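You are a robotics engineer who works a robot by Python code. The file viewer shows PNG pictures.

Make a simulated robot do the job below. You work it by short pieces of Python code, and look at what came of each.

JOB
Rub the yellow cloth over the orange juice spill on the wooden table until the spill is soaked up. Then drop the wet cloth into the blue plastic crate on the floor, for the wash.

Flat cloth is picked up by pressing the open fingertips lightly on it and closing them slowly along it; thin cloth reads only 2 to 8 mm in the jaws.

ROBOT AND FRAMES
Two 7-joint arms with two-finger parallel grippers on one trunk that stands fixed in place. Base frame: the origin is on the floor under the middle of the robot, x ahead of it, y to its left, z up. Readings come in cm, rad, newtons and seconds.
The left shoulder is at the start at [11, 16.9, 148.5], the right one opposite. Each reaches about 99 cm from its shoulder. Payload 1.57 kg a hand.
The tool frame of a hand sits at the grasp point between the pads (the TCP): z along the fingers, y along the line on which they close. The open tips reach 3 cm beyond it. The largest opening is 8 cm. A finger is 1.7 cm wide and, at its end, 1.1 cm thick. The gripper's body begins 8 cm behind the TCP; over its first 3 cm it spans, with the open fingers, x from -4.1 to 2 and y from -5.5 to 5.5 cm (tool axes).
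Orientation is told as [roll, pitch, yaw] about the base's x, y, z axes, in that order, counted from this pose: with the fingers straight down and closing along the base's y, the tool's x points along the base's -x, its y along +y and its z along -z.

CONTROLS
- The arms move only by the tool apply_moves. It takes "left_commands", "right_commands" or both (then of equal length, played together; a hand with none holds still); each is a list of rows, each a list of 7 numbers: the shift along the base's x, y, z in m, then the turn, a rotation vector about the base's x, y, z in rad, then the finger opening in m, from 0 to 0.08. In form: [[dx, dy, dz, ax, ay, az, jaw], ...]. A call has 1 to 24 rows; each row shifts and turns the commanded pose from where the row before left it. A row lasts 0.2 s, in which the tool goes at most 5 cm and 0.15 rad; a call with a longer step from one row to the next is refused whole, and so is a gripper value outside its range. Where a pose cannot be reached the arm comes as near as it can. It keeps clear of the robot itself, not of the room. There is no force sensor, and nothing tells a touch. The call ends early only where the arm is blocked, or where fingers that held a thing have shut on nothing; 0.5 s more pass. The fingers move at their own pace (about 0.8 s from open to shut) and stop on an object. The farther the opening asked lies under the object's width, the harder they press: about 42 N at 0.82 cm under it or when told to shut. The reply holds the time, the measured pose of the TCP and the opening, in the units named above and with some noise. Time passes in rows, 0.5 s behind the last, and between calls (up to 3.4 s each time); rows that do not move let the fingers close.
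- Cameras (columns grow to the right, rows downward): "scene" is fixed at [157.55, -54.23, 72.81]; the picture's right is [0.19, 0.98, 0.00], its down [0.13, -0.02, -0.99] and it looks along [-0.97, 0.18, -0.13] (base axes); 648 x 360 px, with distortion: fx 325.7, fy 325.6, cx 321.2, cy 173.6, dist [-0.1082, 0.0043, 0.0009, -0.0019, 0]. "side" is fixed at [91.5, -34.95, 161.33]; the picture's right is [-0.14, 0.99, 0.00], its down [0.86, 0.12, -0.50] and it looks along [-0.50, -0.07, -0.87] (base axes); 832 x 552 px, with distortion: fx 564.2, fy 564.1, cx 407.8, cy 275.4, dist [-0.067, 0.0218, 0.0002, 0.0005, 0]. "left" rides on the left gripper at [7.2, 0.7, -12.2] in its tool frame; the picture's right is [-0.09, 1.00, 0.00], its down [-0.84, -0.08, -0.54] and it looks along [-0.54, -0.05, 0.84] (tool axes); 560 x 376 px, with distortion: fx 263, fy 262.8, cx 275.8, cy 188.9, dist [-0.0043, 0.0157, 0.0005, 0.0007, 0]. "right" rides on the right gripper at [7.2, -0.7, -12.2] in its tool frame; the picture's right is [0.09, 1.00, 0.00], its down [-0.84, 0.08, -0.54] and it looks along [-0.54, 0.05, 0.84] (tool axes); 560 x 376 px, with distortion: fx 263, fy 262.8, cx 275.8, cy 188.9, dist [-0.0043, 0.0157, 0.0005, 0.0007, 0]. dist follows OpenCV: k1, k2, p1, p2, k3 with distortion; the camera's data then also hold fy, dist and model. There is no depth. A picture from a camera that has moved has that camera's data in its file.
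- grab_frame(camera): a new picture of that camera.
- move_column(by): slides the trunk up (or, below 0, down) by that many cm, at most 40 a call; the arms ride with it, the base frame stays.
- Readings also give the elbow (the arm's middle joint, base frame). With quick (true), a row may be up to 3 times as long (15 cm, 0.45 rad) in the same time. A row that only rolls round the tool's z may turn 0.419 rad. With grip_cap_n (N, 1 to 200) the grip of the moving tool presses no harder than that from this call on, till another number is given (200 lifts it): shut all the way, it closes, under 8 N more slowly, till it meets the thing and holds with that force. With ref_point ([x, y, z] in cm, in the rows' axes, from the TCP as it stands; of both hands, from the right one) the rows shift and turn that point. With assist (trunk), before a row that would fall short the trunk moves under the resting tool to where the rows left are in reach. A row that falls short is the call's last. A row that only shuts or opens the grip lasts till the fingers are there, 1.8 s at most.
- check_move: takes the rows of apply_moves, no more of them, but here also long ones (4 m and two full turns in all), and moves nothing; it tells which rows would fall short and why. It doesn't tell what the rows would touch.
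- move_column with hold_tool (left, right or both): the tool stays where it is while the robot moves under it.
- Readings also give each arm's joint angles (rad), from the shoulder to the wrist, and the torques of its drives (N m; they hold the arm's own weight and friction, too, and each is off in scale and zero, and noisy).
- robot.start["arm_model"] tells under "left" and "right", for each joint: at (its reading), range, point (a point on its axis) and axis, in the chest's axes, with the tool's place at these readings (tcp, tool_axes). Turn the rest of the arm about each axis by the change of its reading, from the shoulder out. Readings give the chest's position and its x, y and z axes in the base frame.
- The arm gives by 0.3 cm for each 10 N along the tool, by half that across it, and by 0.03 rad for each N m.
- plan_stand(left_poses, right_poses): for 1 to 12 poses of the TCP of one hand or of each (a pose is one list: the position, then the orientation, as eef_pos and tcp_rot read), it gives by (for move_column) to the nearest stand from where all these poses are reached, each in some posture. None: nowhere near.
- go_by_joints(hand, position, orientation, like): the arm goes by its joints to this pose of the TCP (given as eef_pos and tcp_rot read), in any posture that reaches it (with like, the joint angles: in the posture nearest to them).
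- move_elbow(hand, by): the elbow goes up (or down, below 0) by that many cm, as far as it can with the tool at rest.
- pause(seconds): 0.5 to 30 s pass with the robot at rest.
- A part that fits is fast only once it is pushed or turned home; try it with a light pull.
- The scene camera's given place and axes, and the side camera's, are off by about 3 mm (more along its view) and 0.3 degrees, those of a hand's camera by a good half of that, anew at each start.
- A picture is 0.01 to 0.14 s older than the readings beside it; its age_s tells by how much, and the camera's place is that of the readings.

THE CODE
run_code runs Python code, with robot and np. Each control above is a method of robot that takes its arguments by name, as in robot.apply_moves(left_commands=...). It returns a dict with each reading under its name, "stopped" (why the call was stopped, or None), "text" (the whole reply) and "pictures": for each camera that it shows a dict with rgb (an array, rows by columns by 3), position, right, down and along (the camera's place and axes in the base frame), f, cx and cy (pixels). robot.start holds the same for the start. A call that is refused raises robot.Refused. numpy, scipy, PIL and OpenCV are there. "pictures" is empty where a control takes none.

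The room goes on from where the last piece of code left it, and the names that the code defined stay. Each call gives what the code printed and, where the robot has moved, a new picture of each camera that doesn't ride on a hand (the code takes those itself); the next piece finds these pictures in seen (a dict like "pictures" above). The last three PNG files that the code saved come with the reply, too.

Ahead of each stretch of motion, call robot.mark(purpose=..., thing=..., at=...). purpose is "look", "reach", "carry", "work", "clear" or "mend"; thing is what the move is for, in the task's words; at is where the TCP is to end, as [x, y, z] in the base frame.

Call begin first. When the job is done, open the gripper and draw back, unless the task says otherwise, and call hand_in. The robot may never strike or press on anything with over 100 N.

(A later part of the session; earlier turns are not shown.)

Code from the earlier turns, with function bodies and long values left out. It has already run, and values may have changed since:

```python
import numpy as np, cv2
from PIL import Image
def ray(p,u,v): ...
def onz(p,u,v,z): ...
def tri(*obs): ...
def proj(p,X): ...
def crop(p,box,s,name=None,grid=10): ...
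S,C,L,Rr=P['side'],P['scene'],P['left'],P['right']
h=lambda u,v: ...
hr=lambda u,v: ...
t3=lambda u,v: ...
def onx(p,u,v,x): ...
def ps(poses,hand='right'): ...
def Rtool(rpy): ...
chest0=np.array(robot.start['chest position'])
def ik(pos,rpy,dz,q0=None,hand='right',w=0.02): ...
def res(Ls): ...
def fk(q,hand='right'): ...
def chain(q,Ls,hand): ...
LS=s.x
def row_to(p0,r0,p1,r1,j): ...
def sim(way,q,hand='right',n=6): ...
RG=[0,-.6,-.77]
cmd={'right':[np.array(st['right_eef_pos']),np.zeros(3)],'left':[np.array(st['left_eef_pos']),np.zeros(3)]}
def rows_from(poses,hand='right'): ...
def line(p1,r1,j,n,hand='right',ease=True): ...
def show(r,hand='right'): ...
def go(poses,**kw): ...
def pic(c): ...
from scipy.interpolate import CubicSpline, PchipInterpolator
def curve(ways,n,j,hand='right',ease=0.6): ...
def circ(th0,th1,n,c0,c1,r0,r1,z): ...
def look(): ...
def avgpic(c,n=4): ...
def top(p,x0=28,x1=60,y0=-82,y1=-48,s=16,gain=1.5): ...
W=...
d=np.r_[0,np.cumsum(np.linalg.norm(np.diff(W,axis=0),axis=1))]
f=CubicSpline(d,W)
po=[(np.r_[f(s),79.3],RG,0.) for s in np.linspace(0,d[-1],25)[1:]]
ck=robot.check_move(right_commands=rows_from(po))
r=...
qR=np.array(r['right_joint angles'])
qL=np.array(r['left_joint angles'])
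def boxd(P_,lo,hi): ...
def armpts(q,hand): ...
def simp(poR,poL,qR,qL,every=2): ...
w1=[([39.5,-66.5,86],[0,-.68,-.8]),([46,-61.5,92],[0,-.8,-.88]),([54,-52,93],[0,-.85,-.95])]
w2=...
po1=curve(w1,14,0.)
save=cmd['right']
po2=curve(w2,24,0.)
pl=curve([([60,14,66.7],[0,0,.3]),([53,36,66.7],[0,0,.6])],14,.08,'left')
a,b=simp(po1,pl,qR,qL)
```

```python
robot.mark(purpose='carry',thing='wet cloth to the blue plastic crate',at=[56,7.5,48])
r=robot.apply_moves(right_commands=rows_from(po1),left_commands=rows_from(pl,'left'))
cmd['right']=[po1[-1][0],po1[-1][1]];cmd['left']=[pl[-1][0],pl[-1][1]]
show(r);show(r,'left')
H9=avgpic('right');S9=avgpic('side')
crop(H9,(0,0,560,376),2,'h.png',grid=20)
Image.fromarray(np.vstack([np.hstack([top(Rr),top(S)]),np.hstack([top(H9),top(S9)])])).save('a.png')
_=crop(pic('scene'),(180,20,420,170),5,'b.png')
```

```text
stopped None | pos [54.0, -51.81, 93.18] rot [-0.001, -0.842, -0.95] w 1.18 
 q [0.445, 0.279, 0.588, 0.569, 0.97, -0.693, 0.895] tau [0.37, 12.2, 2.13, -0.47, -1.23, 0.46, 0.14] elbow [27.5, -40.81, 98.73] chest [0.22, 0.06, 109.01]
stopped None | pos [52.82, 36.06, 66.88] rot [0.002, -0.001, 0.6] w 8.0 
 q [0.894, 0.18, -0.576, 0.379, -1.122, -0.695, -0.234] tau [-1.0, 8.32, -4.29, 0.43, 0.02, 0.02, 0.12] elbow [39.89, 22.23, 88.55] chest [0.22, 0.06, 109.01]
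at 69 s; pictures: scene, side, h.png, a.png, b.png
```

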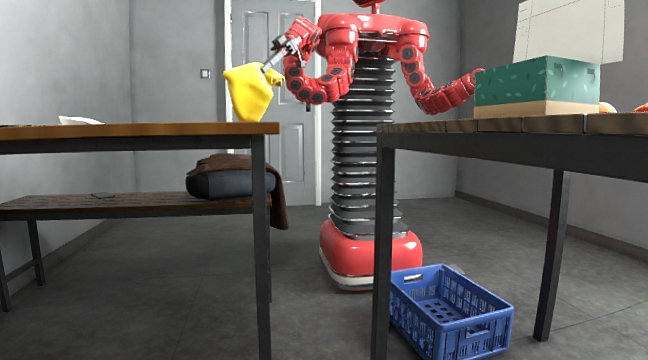

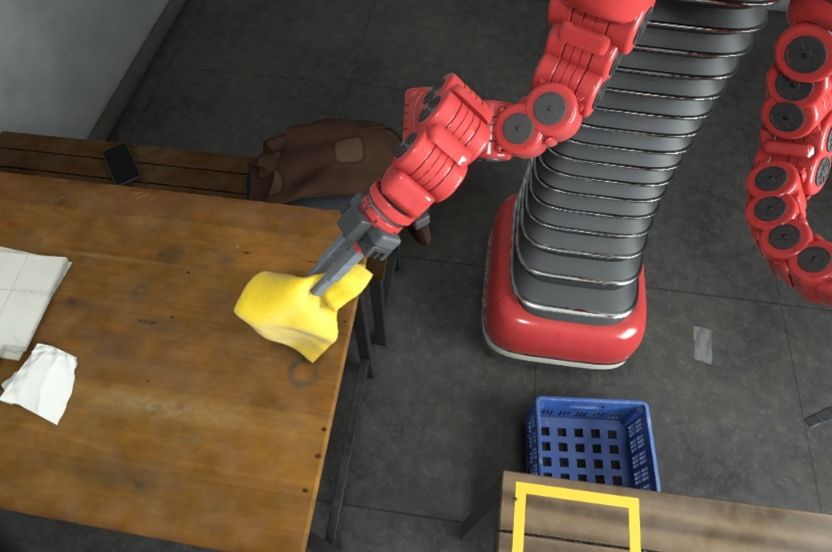

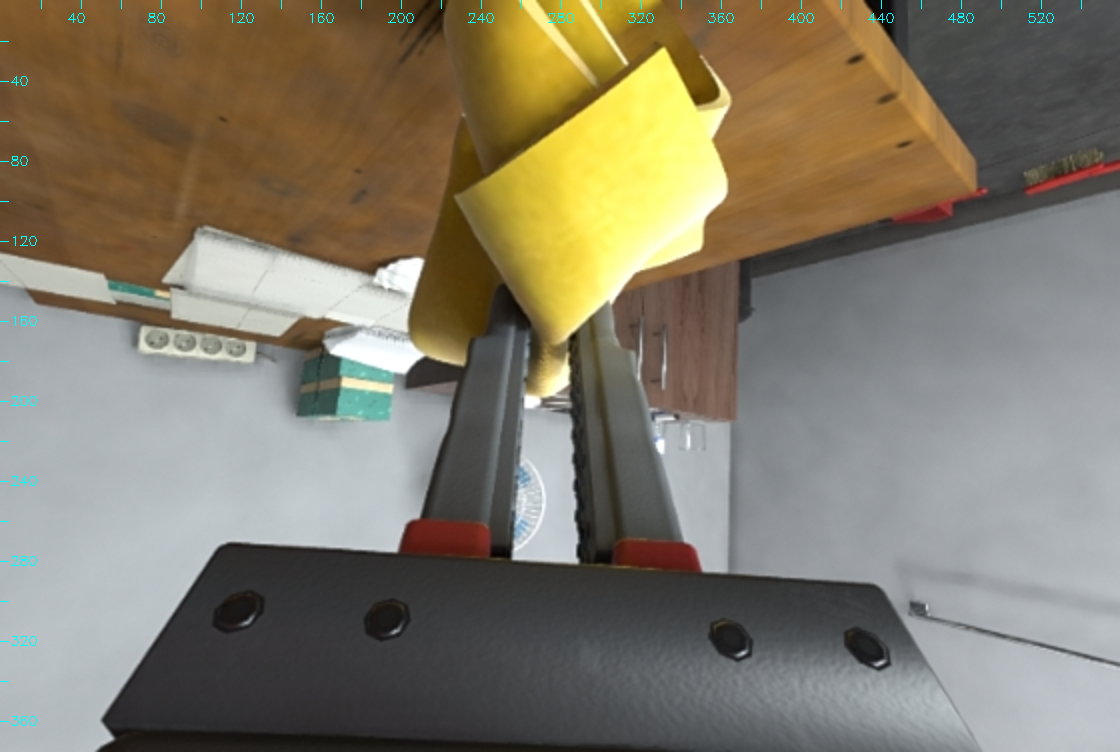

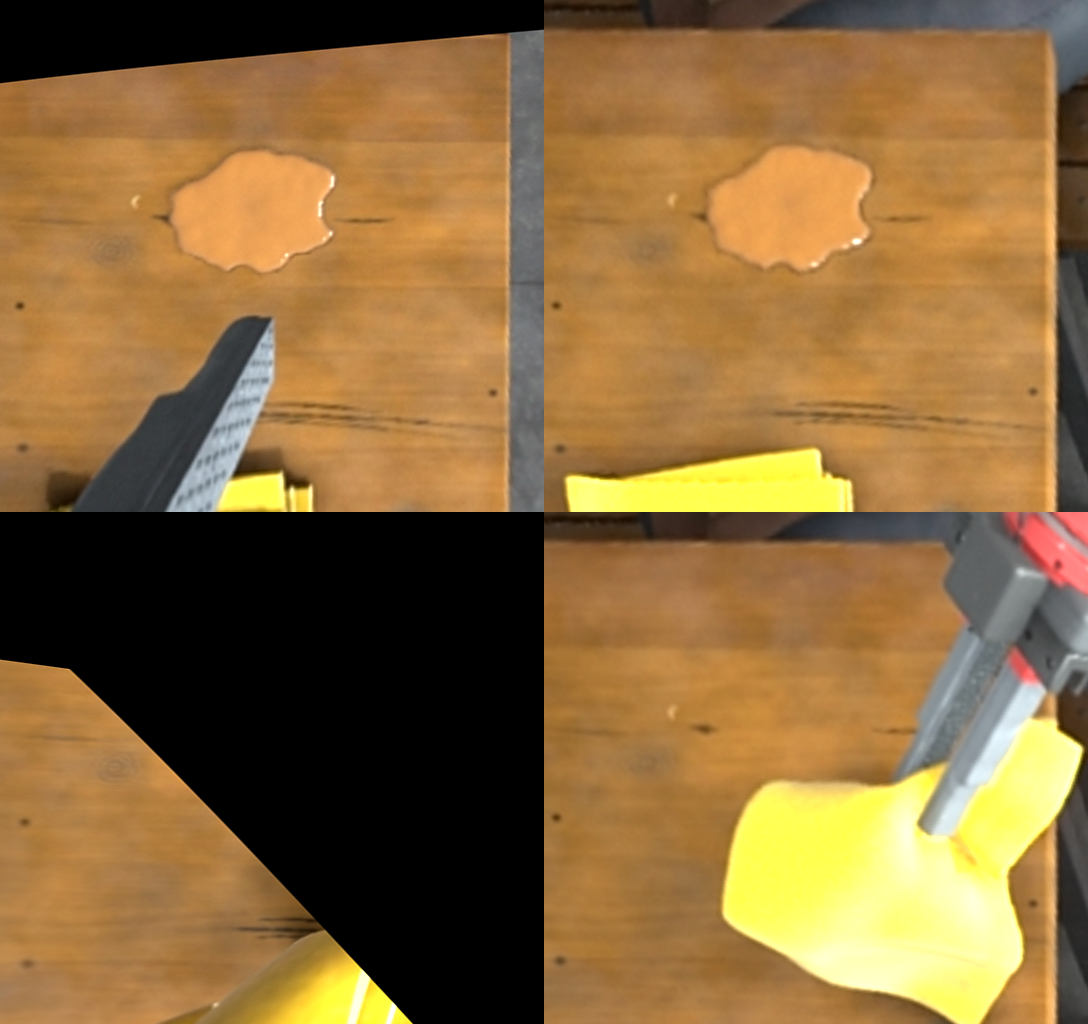

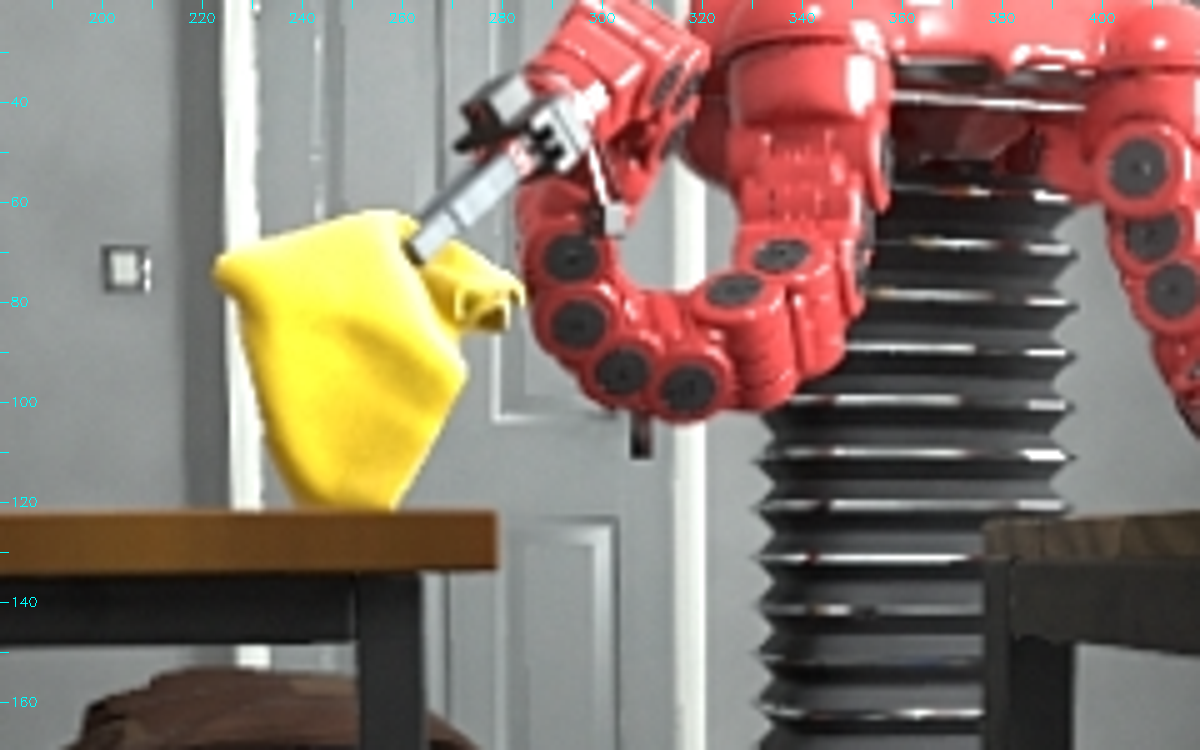

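```python
ck=robot.check_move(right_commands=rows_from(po2));print(ck['text'])
if 'every row' in ck['text']:
    robot.mark(purpose='carry',thing='wet cloth to the blue plastic crate',at=[56,7.5,48])
    r=go(po2)
    S10=avgpic('side');C10=pic('scene');H10=pic('right');L10=pic('left')
    Image.fromarray(np.hstack([top(S,x1=70),top(S10,x1=70)])).save('a.png')
    _=crop(C10,(360,140,560,360),5,'b.png')
    Image.fromarray(np.vstack([crop(H10,(0,0,560,376),2,grid=20),crop(L10,(0,0,560,376),2,grid=20)])).save('h.png')
```

```text
every row is in reach
stopped None | pos [56.02, 7.46, 48.32] rot [0.001, -0.198, 0.189] w 1.14 
 q [-1.042, 0.171, 0.333, 0.225, 0.48, -0.449, 0.466] tau [0.07, 11.9, 5.11, 4.03, 0.04, 0.39, -0.31] elbow [35.58, -4.67, 77.58] chest [0.35, 0.08, 109.07]
at 76 s; pictures: scene, side, a.png, b.png, h.png
```

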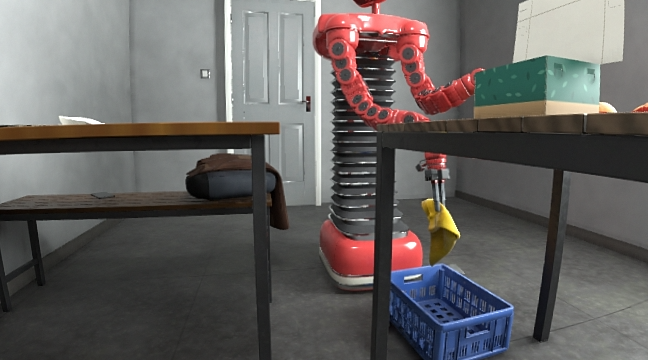

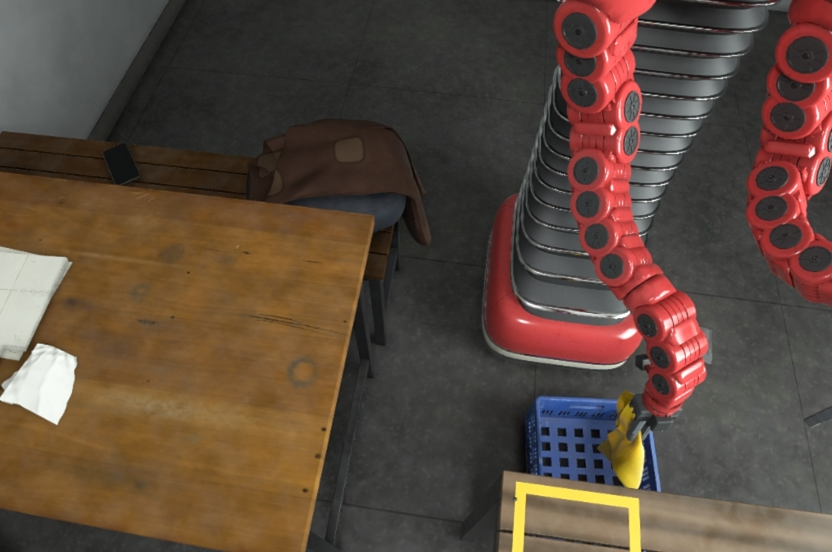

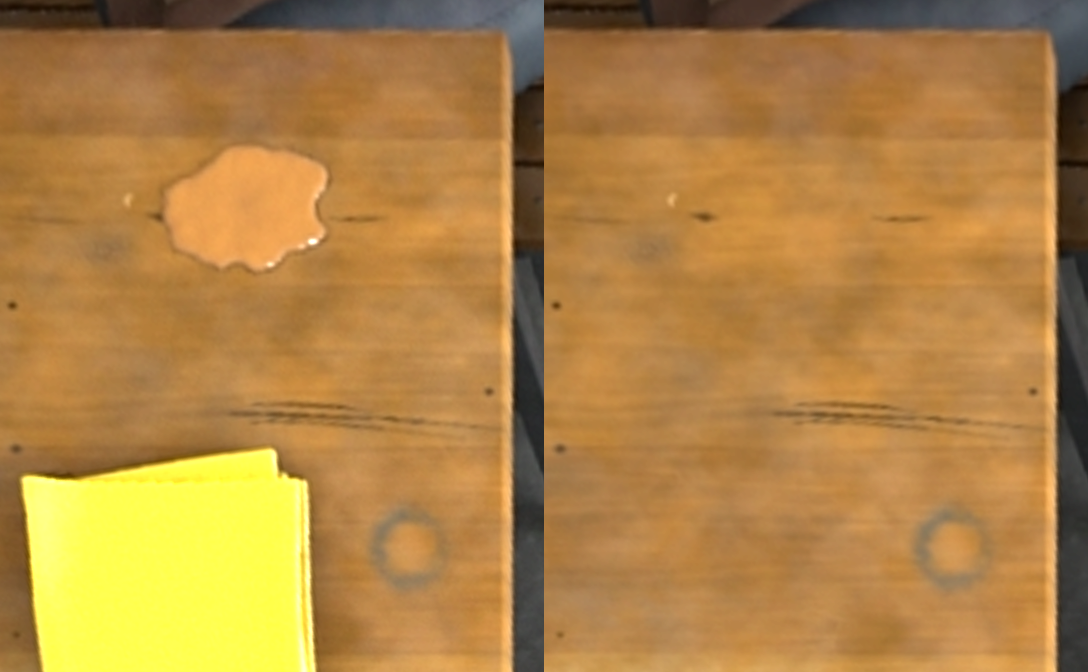

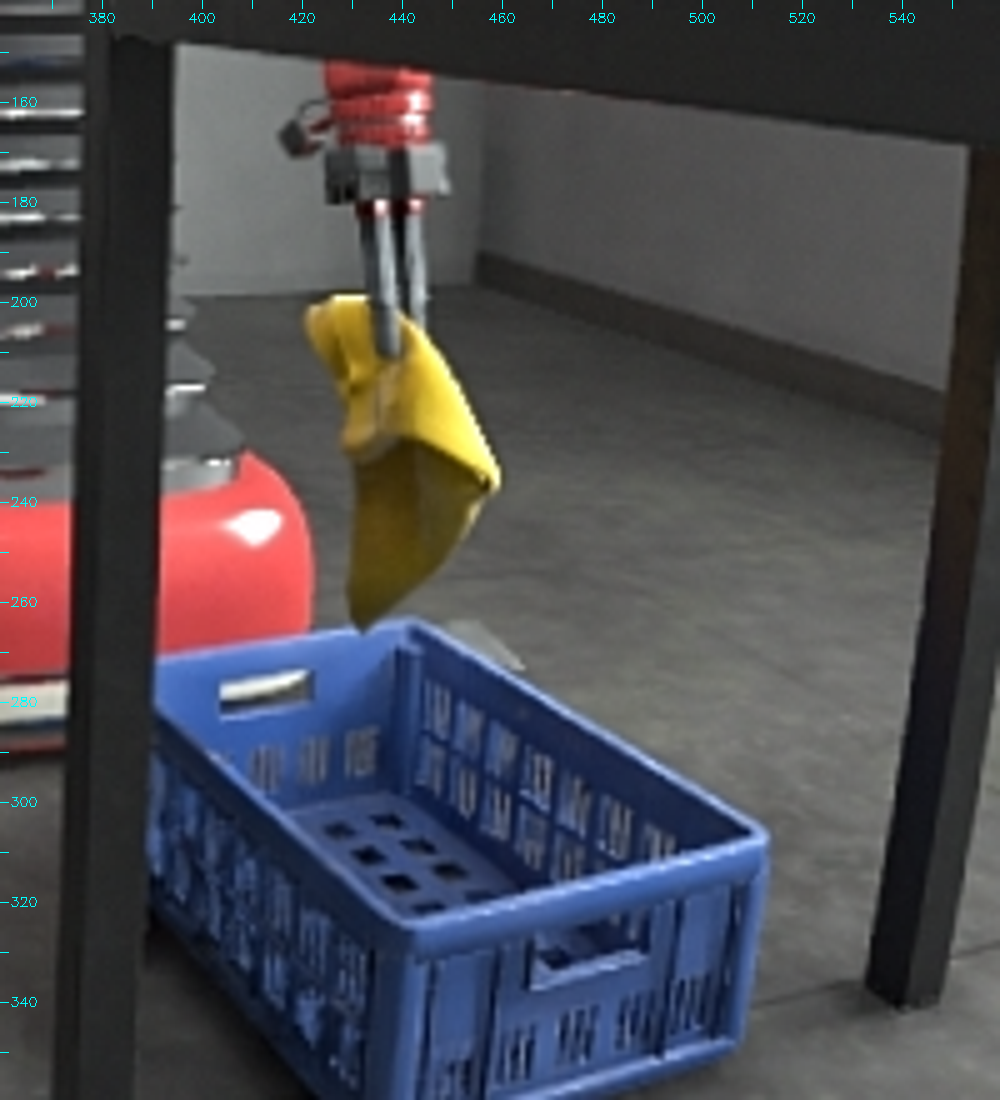

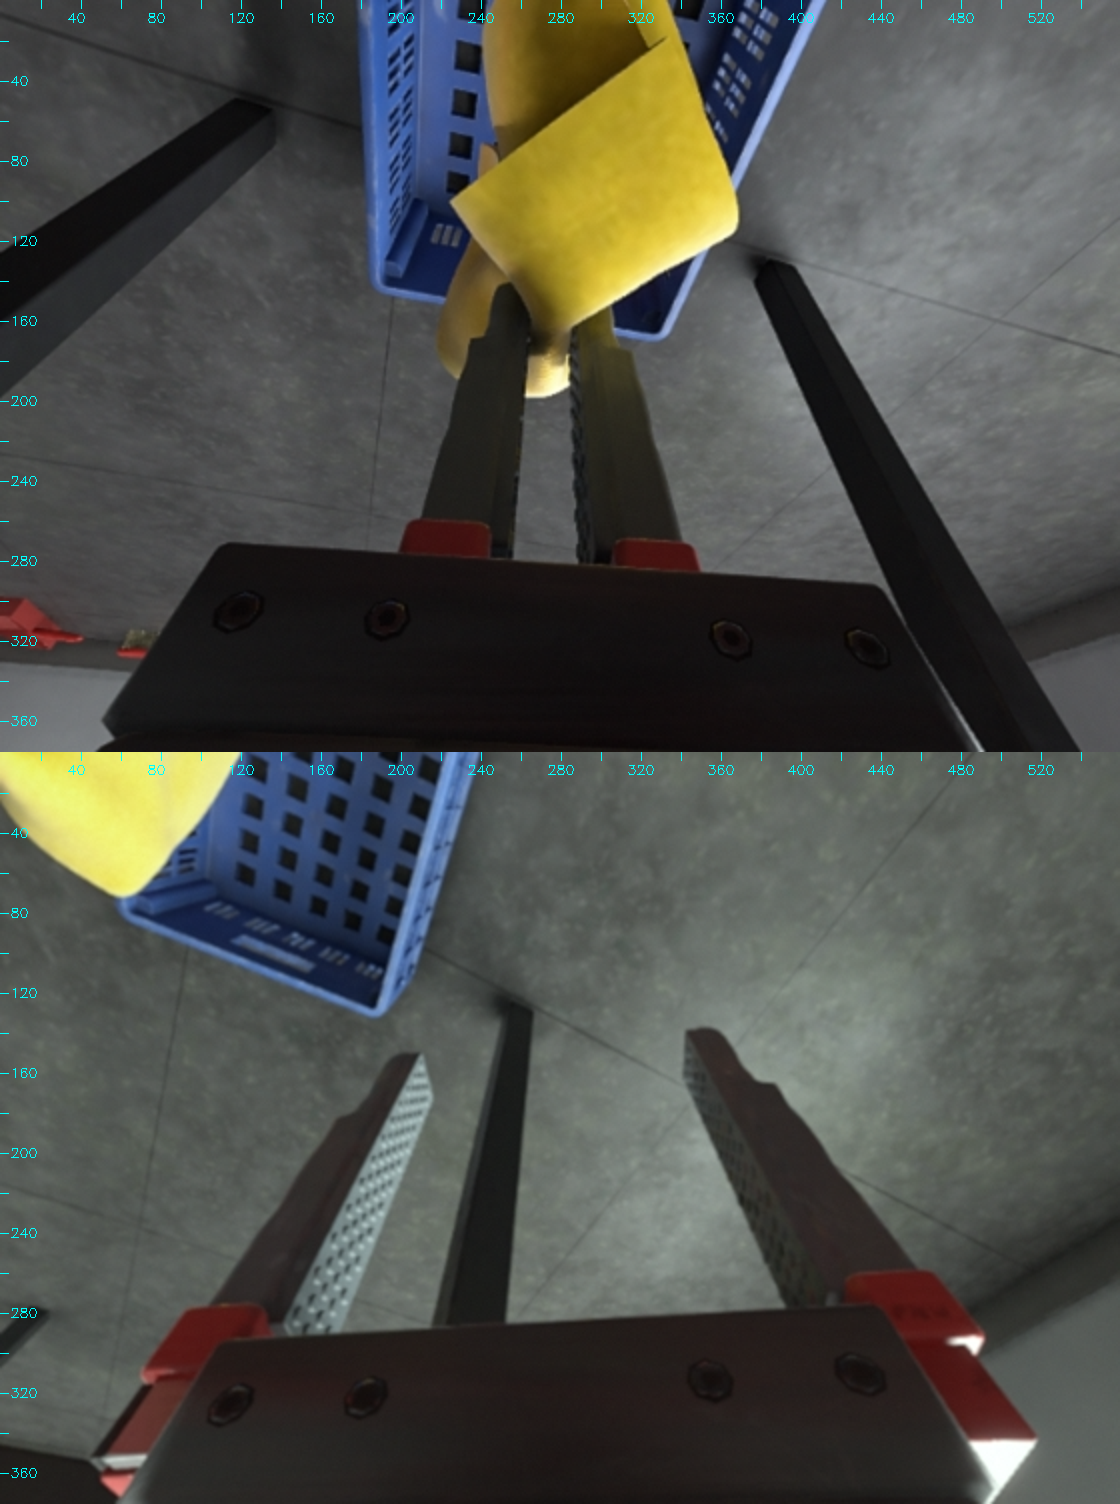

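```python
A=cv2.GaussianBlur(top(S,gain=1).astype(float),(0,0),5);B=cv2.GaussianBlur(top(S10,gain=1).astype(float),(0,0),5)
B*=np.median(A[60:400,:480]/B[60:400,:480],axis=(0,1))
Image.fromarray(np.clip(128+(B-A)*8,0,255).astype(np.uint8)).save('a.png')
print('tail',tri((S10,598,448),(C10,432,266)),'far',tri((S10,636,488),(C10,459,236),(L10,62,72)),'near',tri((S10,624,393),(C10,422,202)))
po=line([56.5,8,42],[0,-.32,.2],0.,5)
print(robot.check_move(right_commands=rows_from(po))['text'])
```

```text
tail (array([53.99,  6.79, 23.26]), [0.65, 0.65]) far (array([66.1 ,  9.52, 38.98]), [0.76, 0.37, 0.61]) near (array([47.69,  5.18, 46.39]), [0.18, 0.18])
every row is in reach
at 76 s; pictures: scene, side, a.png
```

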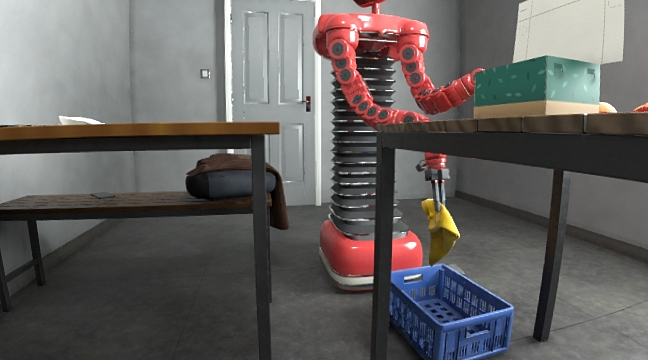

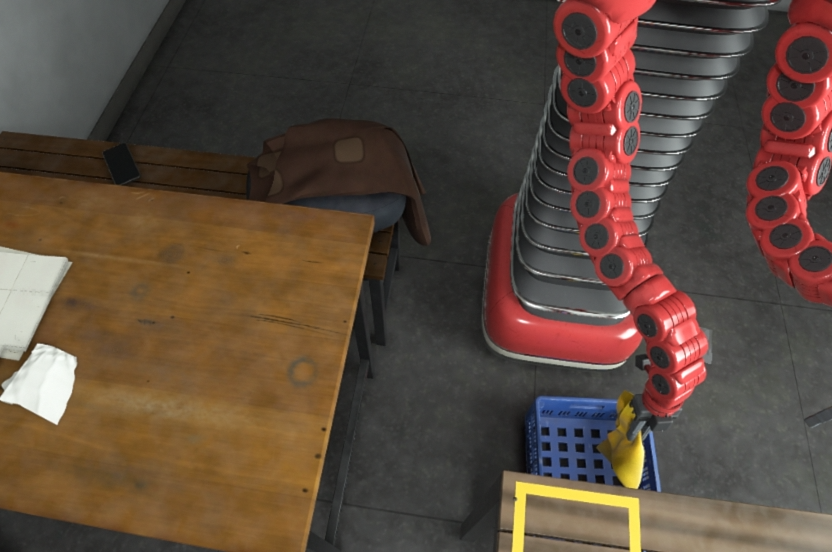

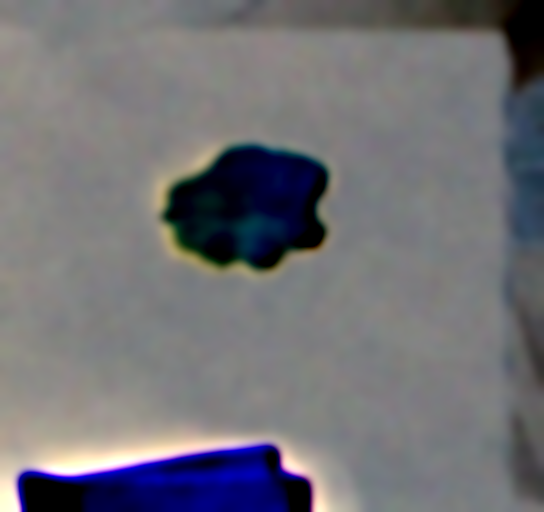

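```python
robot.mark(purpose='carry',thing='wet cloth into the blue plastic crate',at=[56.5,8,42])
r=go(po+[(po[-1][0],po[-1][1],0.),(po[-1][0],po[-1][1],.08)])
_=crop(pic('scene'),(360,140,560,360),5,'b.png');_=crop(pic('side'),(500,360,720,520),5,'a.png');_=crop(pic('right'),(0,0,560,376),2,'h.png',grid=20)
```

```text
stopped None | pos [56.51, 7.92, 42.41] rot [-0.001, -0.317, 0.2] w 7.96 
 q [-1.138, 0.194, 0.307, 0.115, 0.407, -0.298, 0.422] tau [-0.17, 10.43, 5.28, 2.44, 0.1, 0.38, -0.03] elbow [33.88, -2.36, 75.35] chest [0.35, 0.09, 109.05]
at 79 s; pictures: scene, side, b.png, a.png, h.png
```

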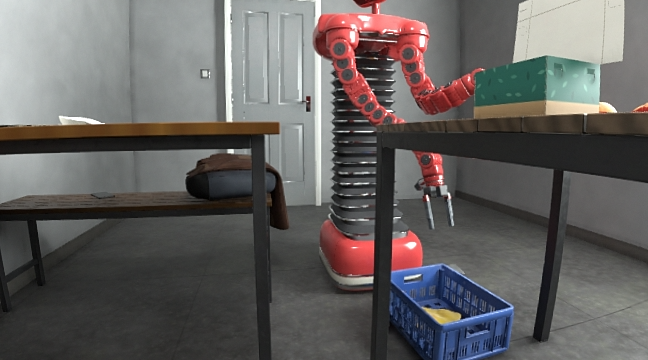

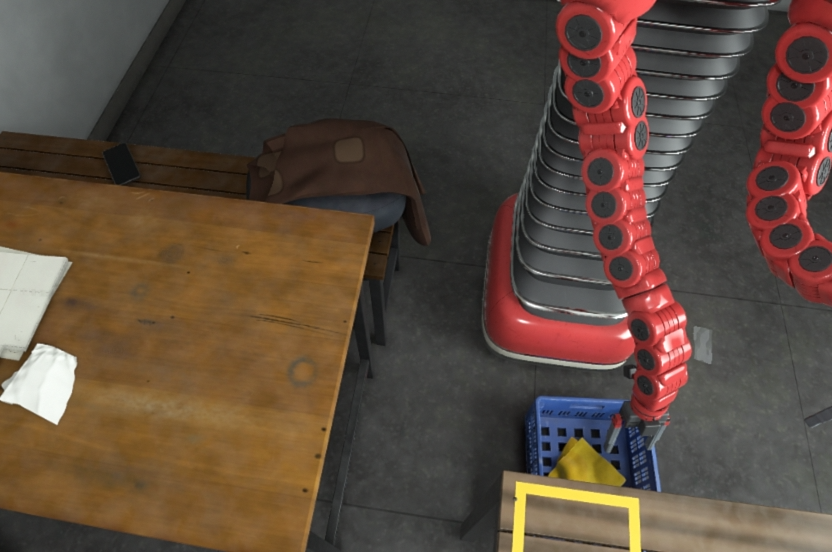

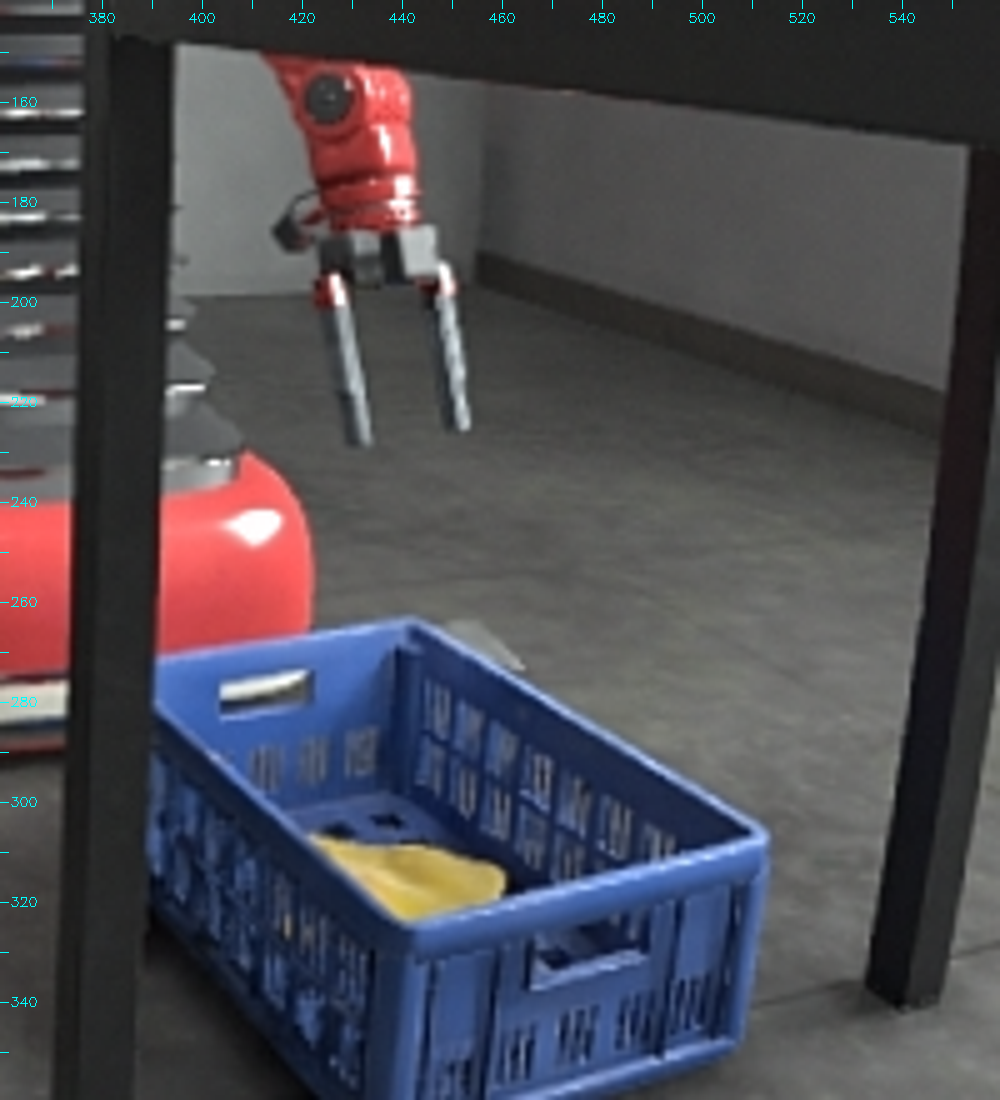

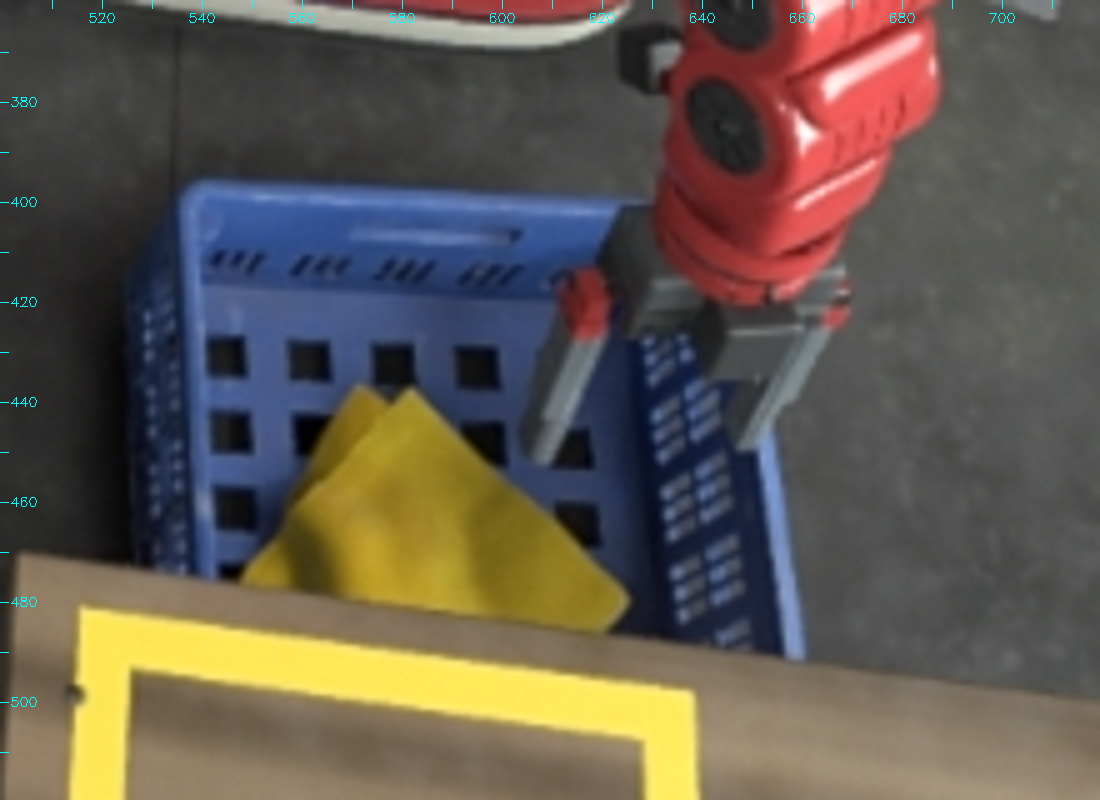

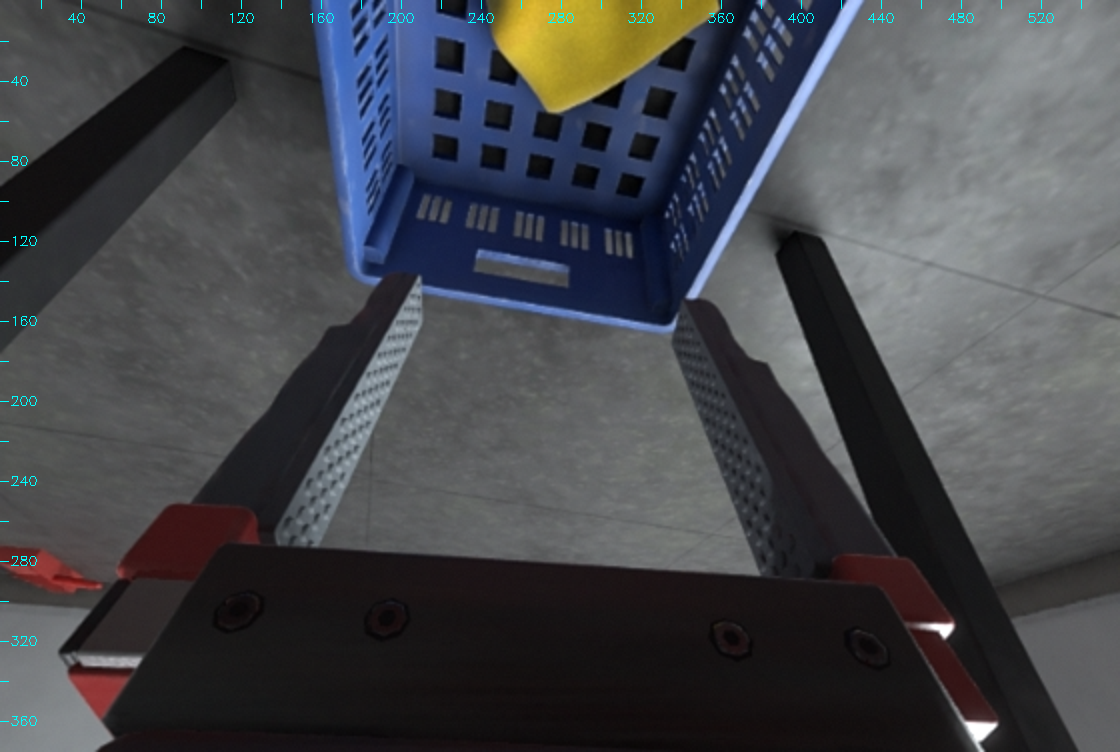

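```python
po=line([52,4,55],[0,-.32,.2],.08,5)
ck=robot.check_move(right_commands=rows_from(po));print(ck['text'])
if 'every row' in ck['text']:
    robot.mark(purpose='clear',thing='blue plastic crate',at=[52,4,55])
    r=go(po)
    _=crop(pic('right'),(0,0,560,376),2,'h.png',grid=20)
```

```text
every row is in reach
stopped None | pos [52.11, 4.21, 55.11] rot [-0.001, -0.317, 0.198] w 7.96 
 q [-0.874, 0.056, 0.421, 0.435, 0.641, -0.539, 0.768] tau [-0.16, 9.48, 4.15, 2.27, -0.2, 0.36, -0.07] elbow [32.65, -13.3, 78.11] chest [0.34, 0.06, 109.09]
at 81 s; pictures: scene, side, h.png
```

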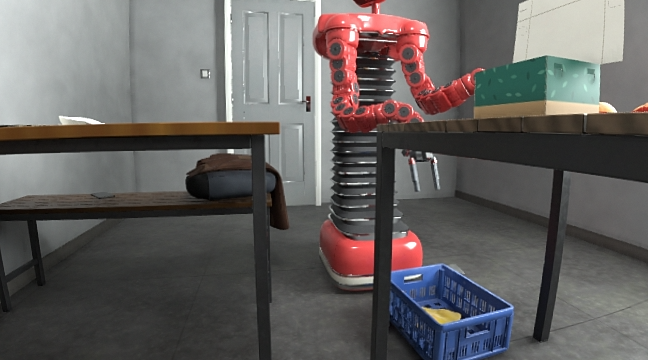

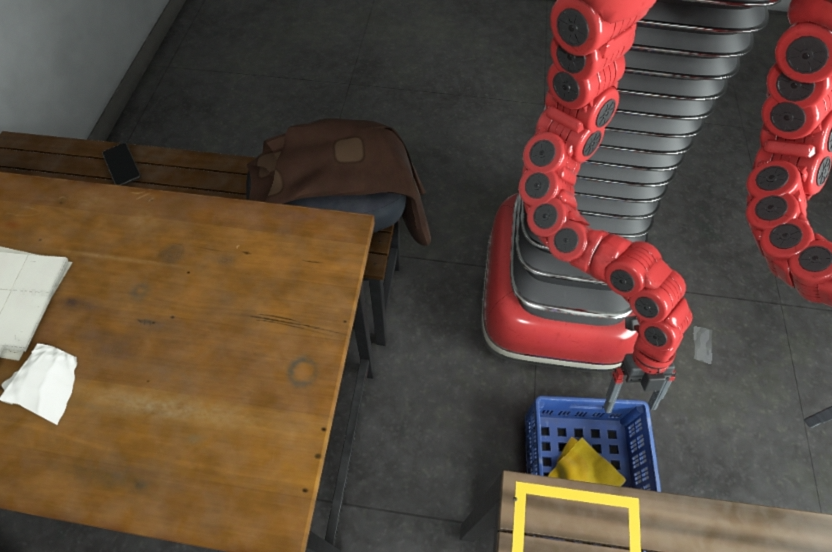

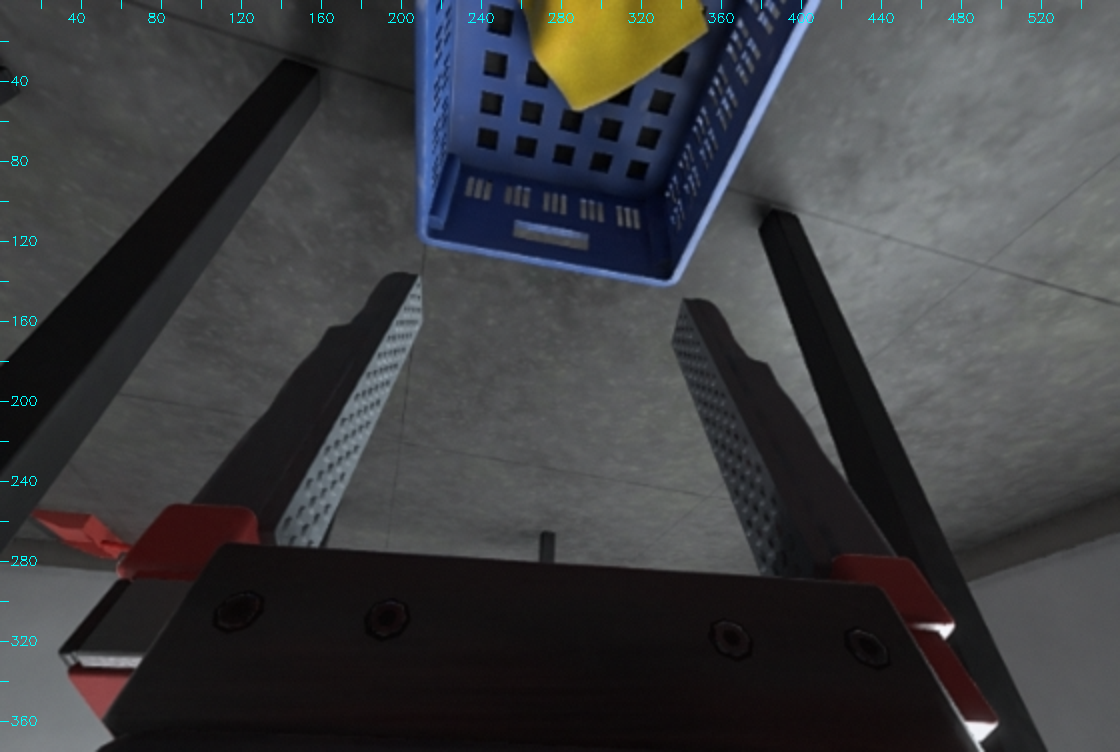

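Request:
hand_in()

```text
Handed in.
```

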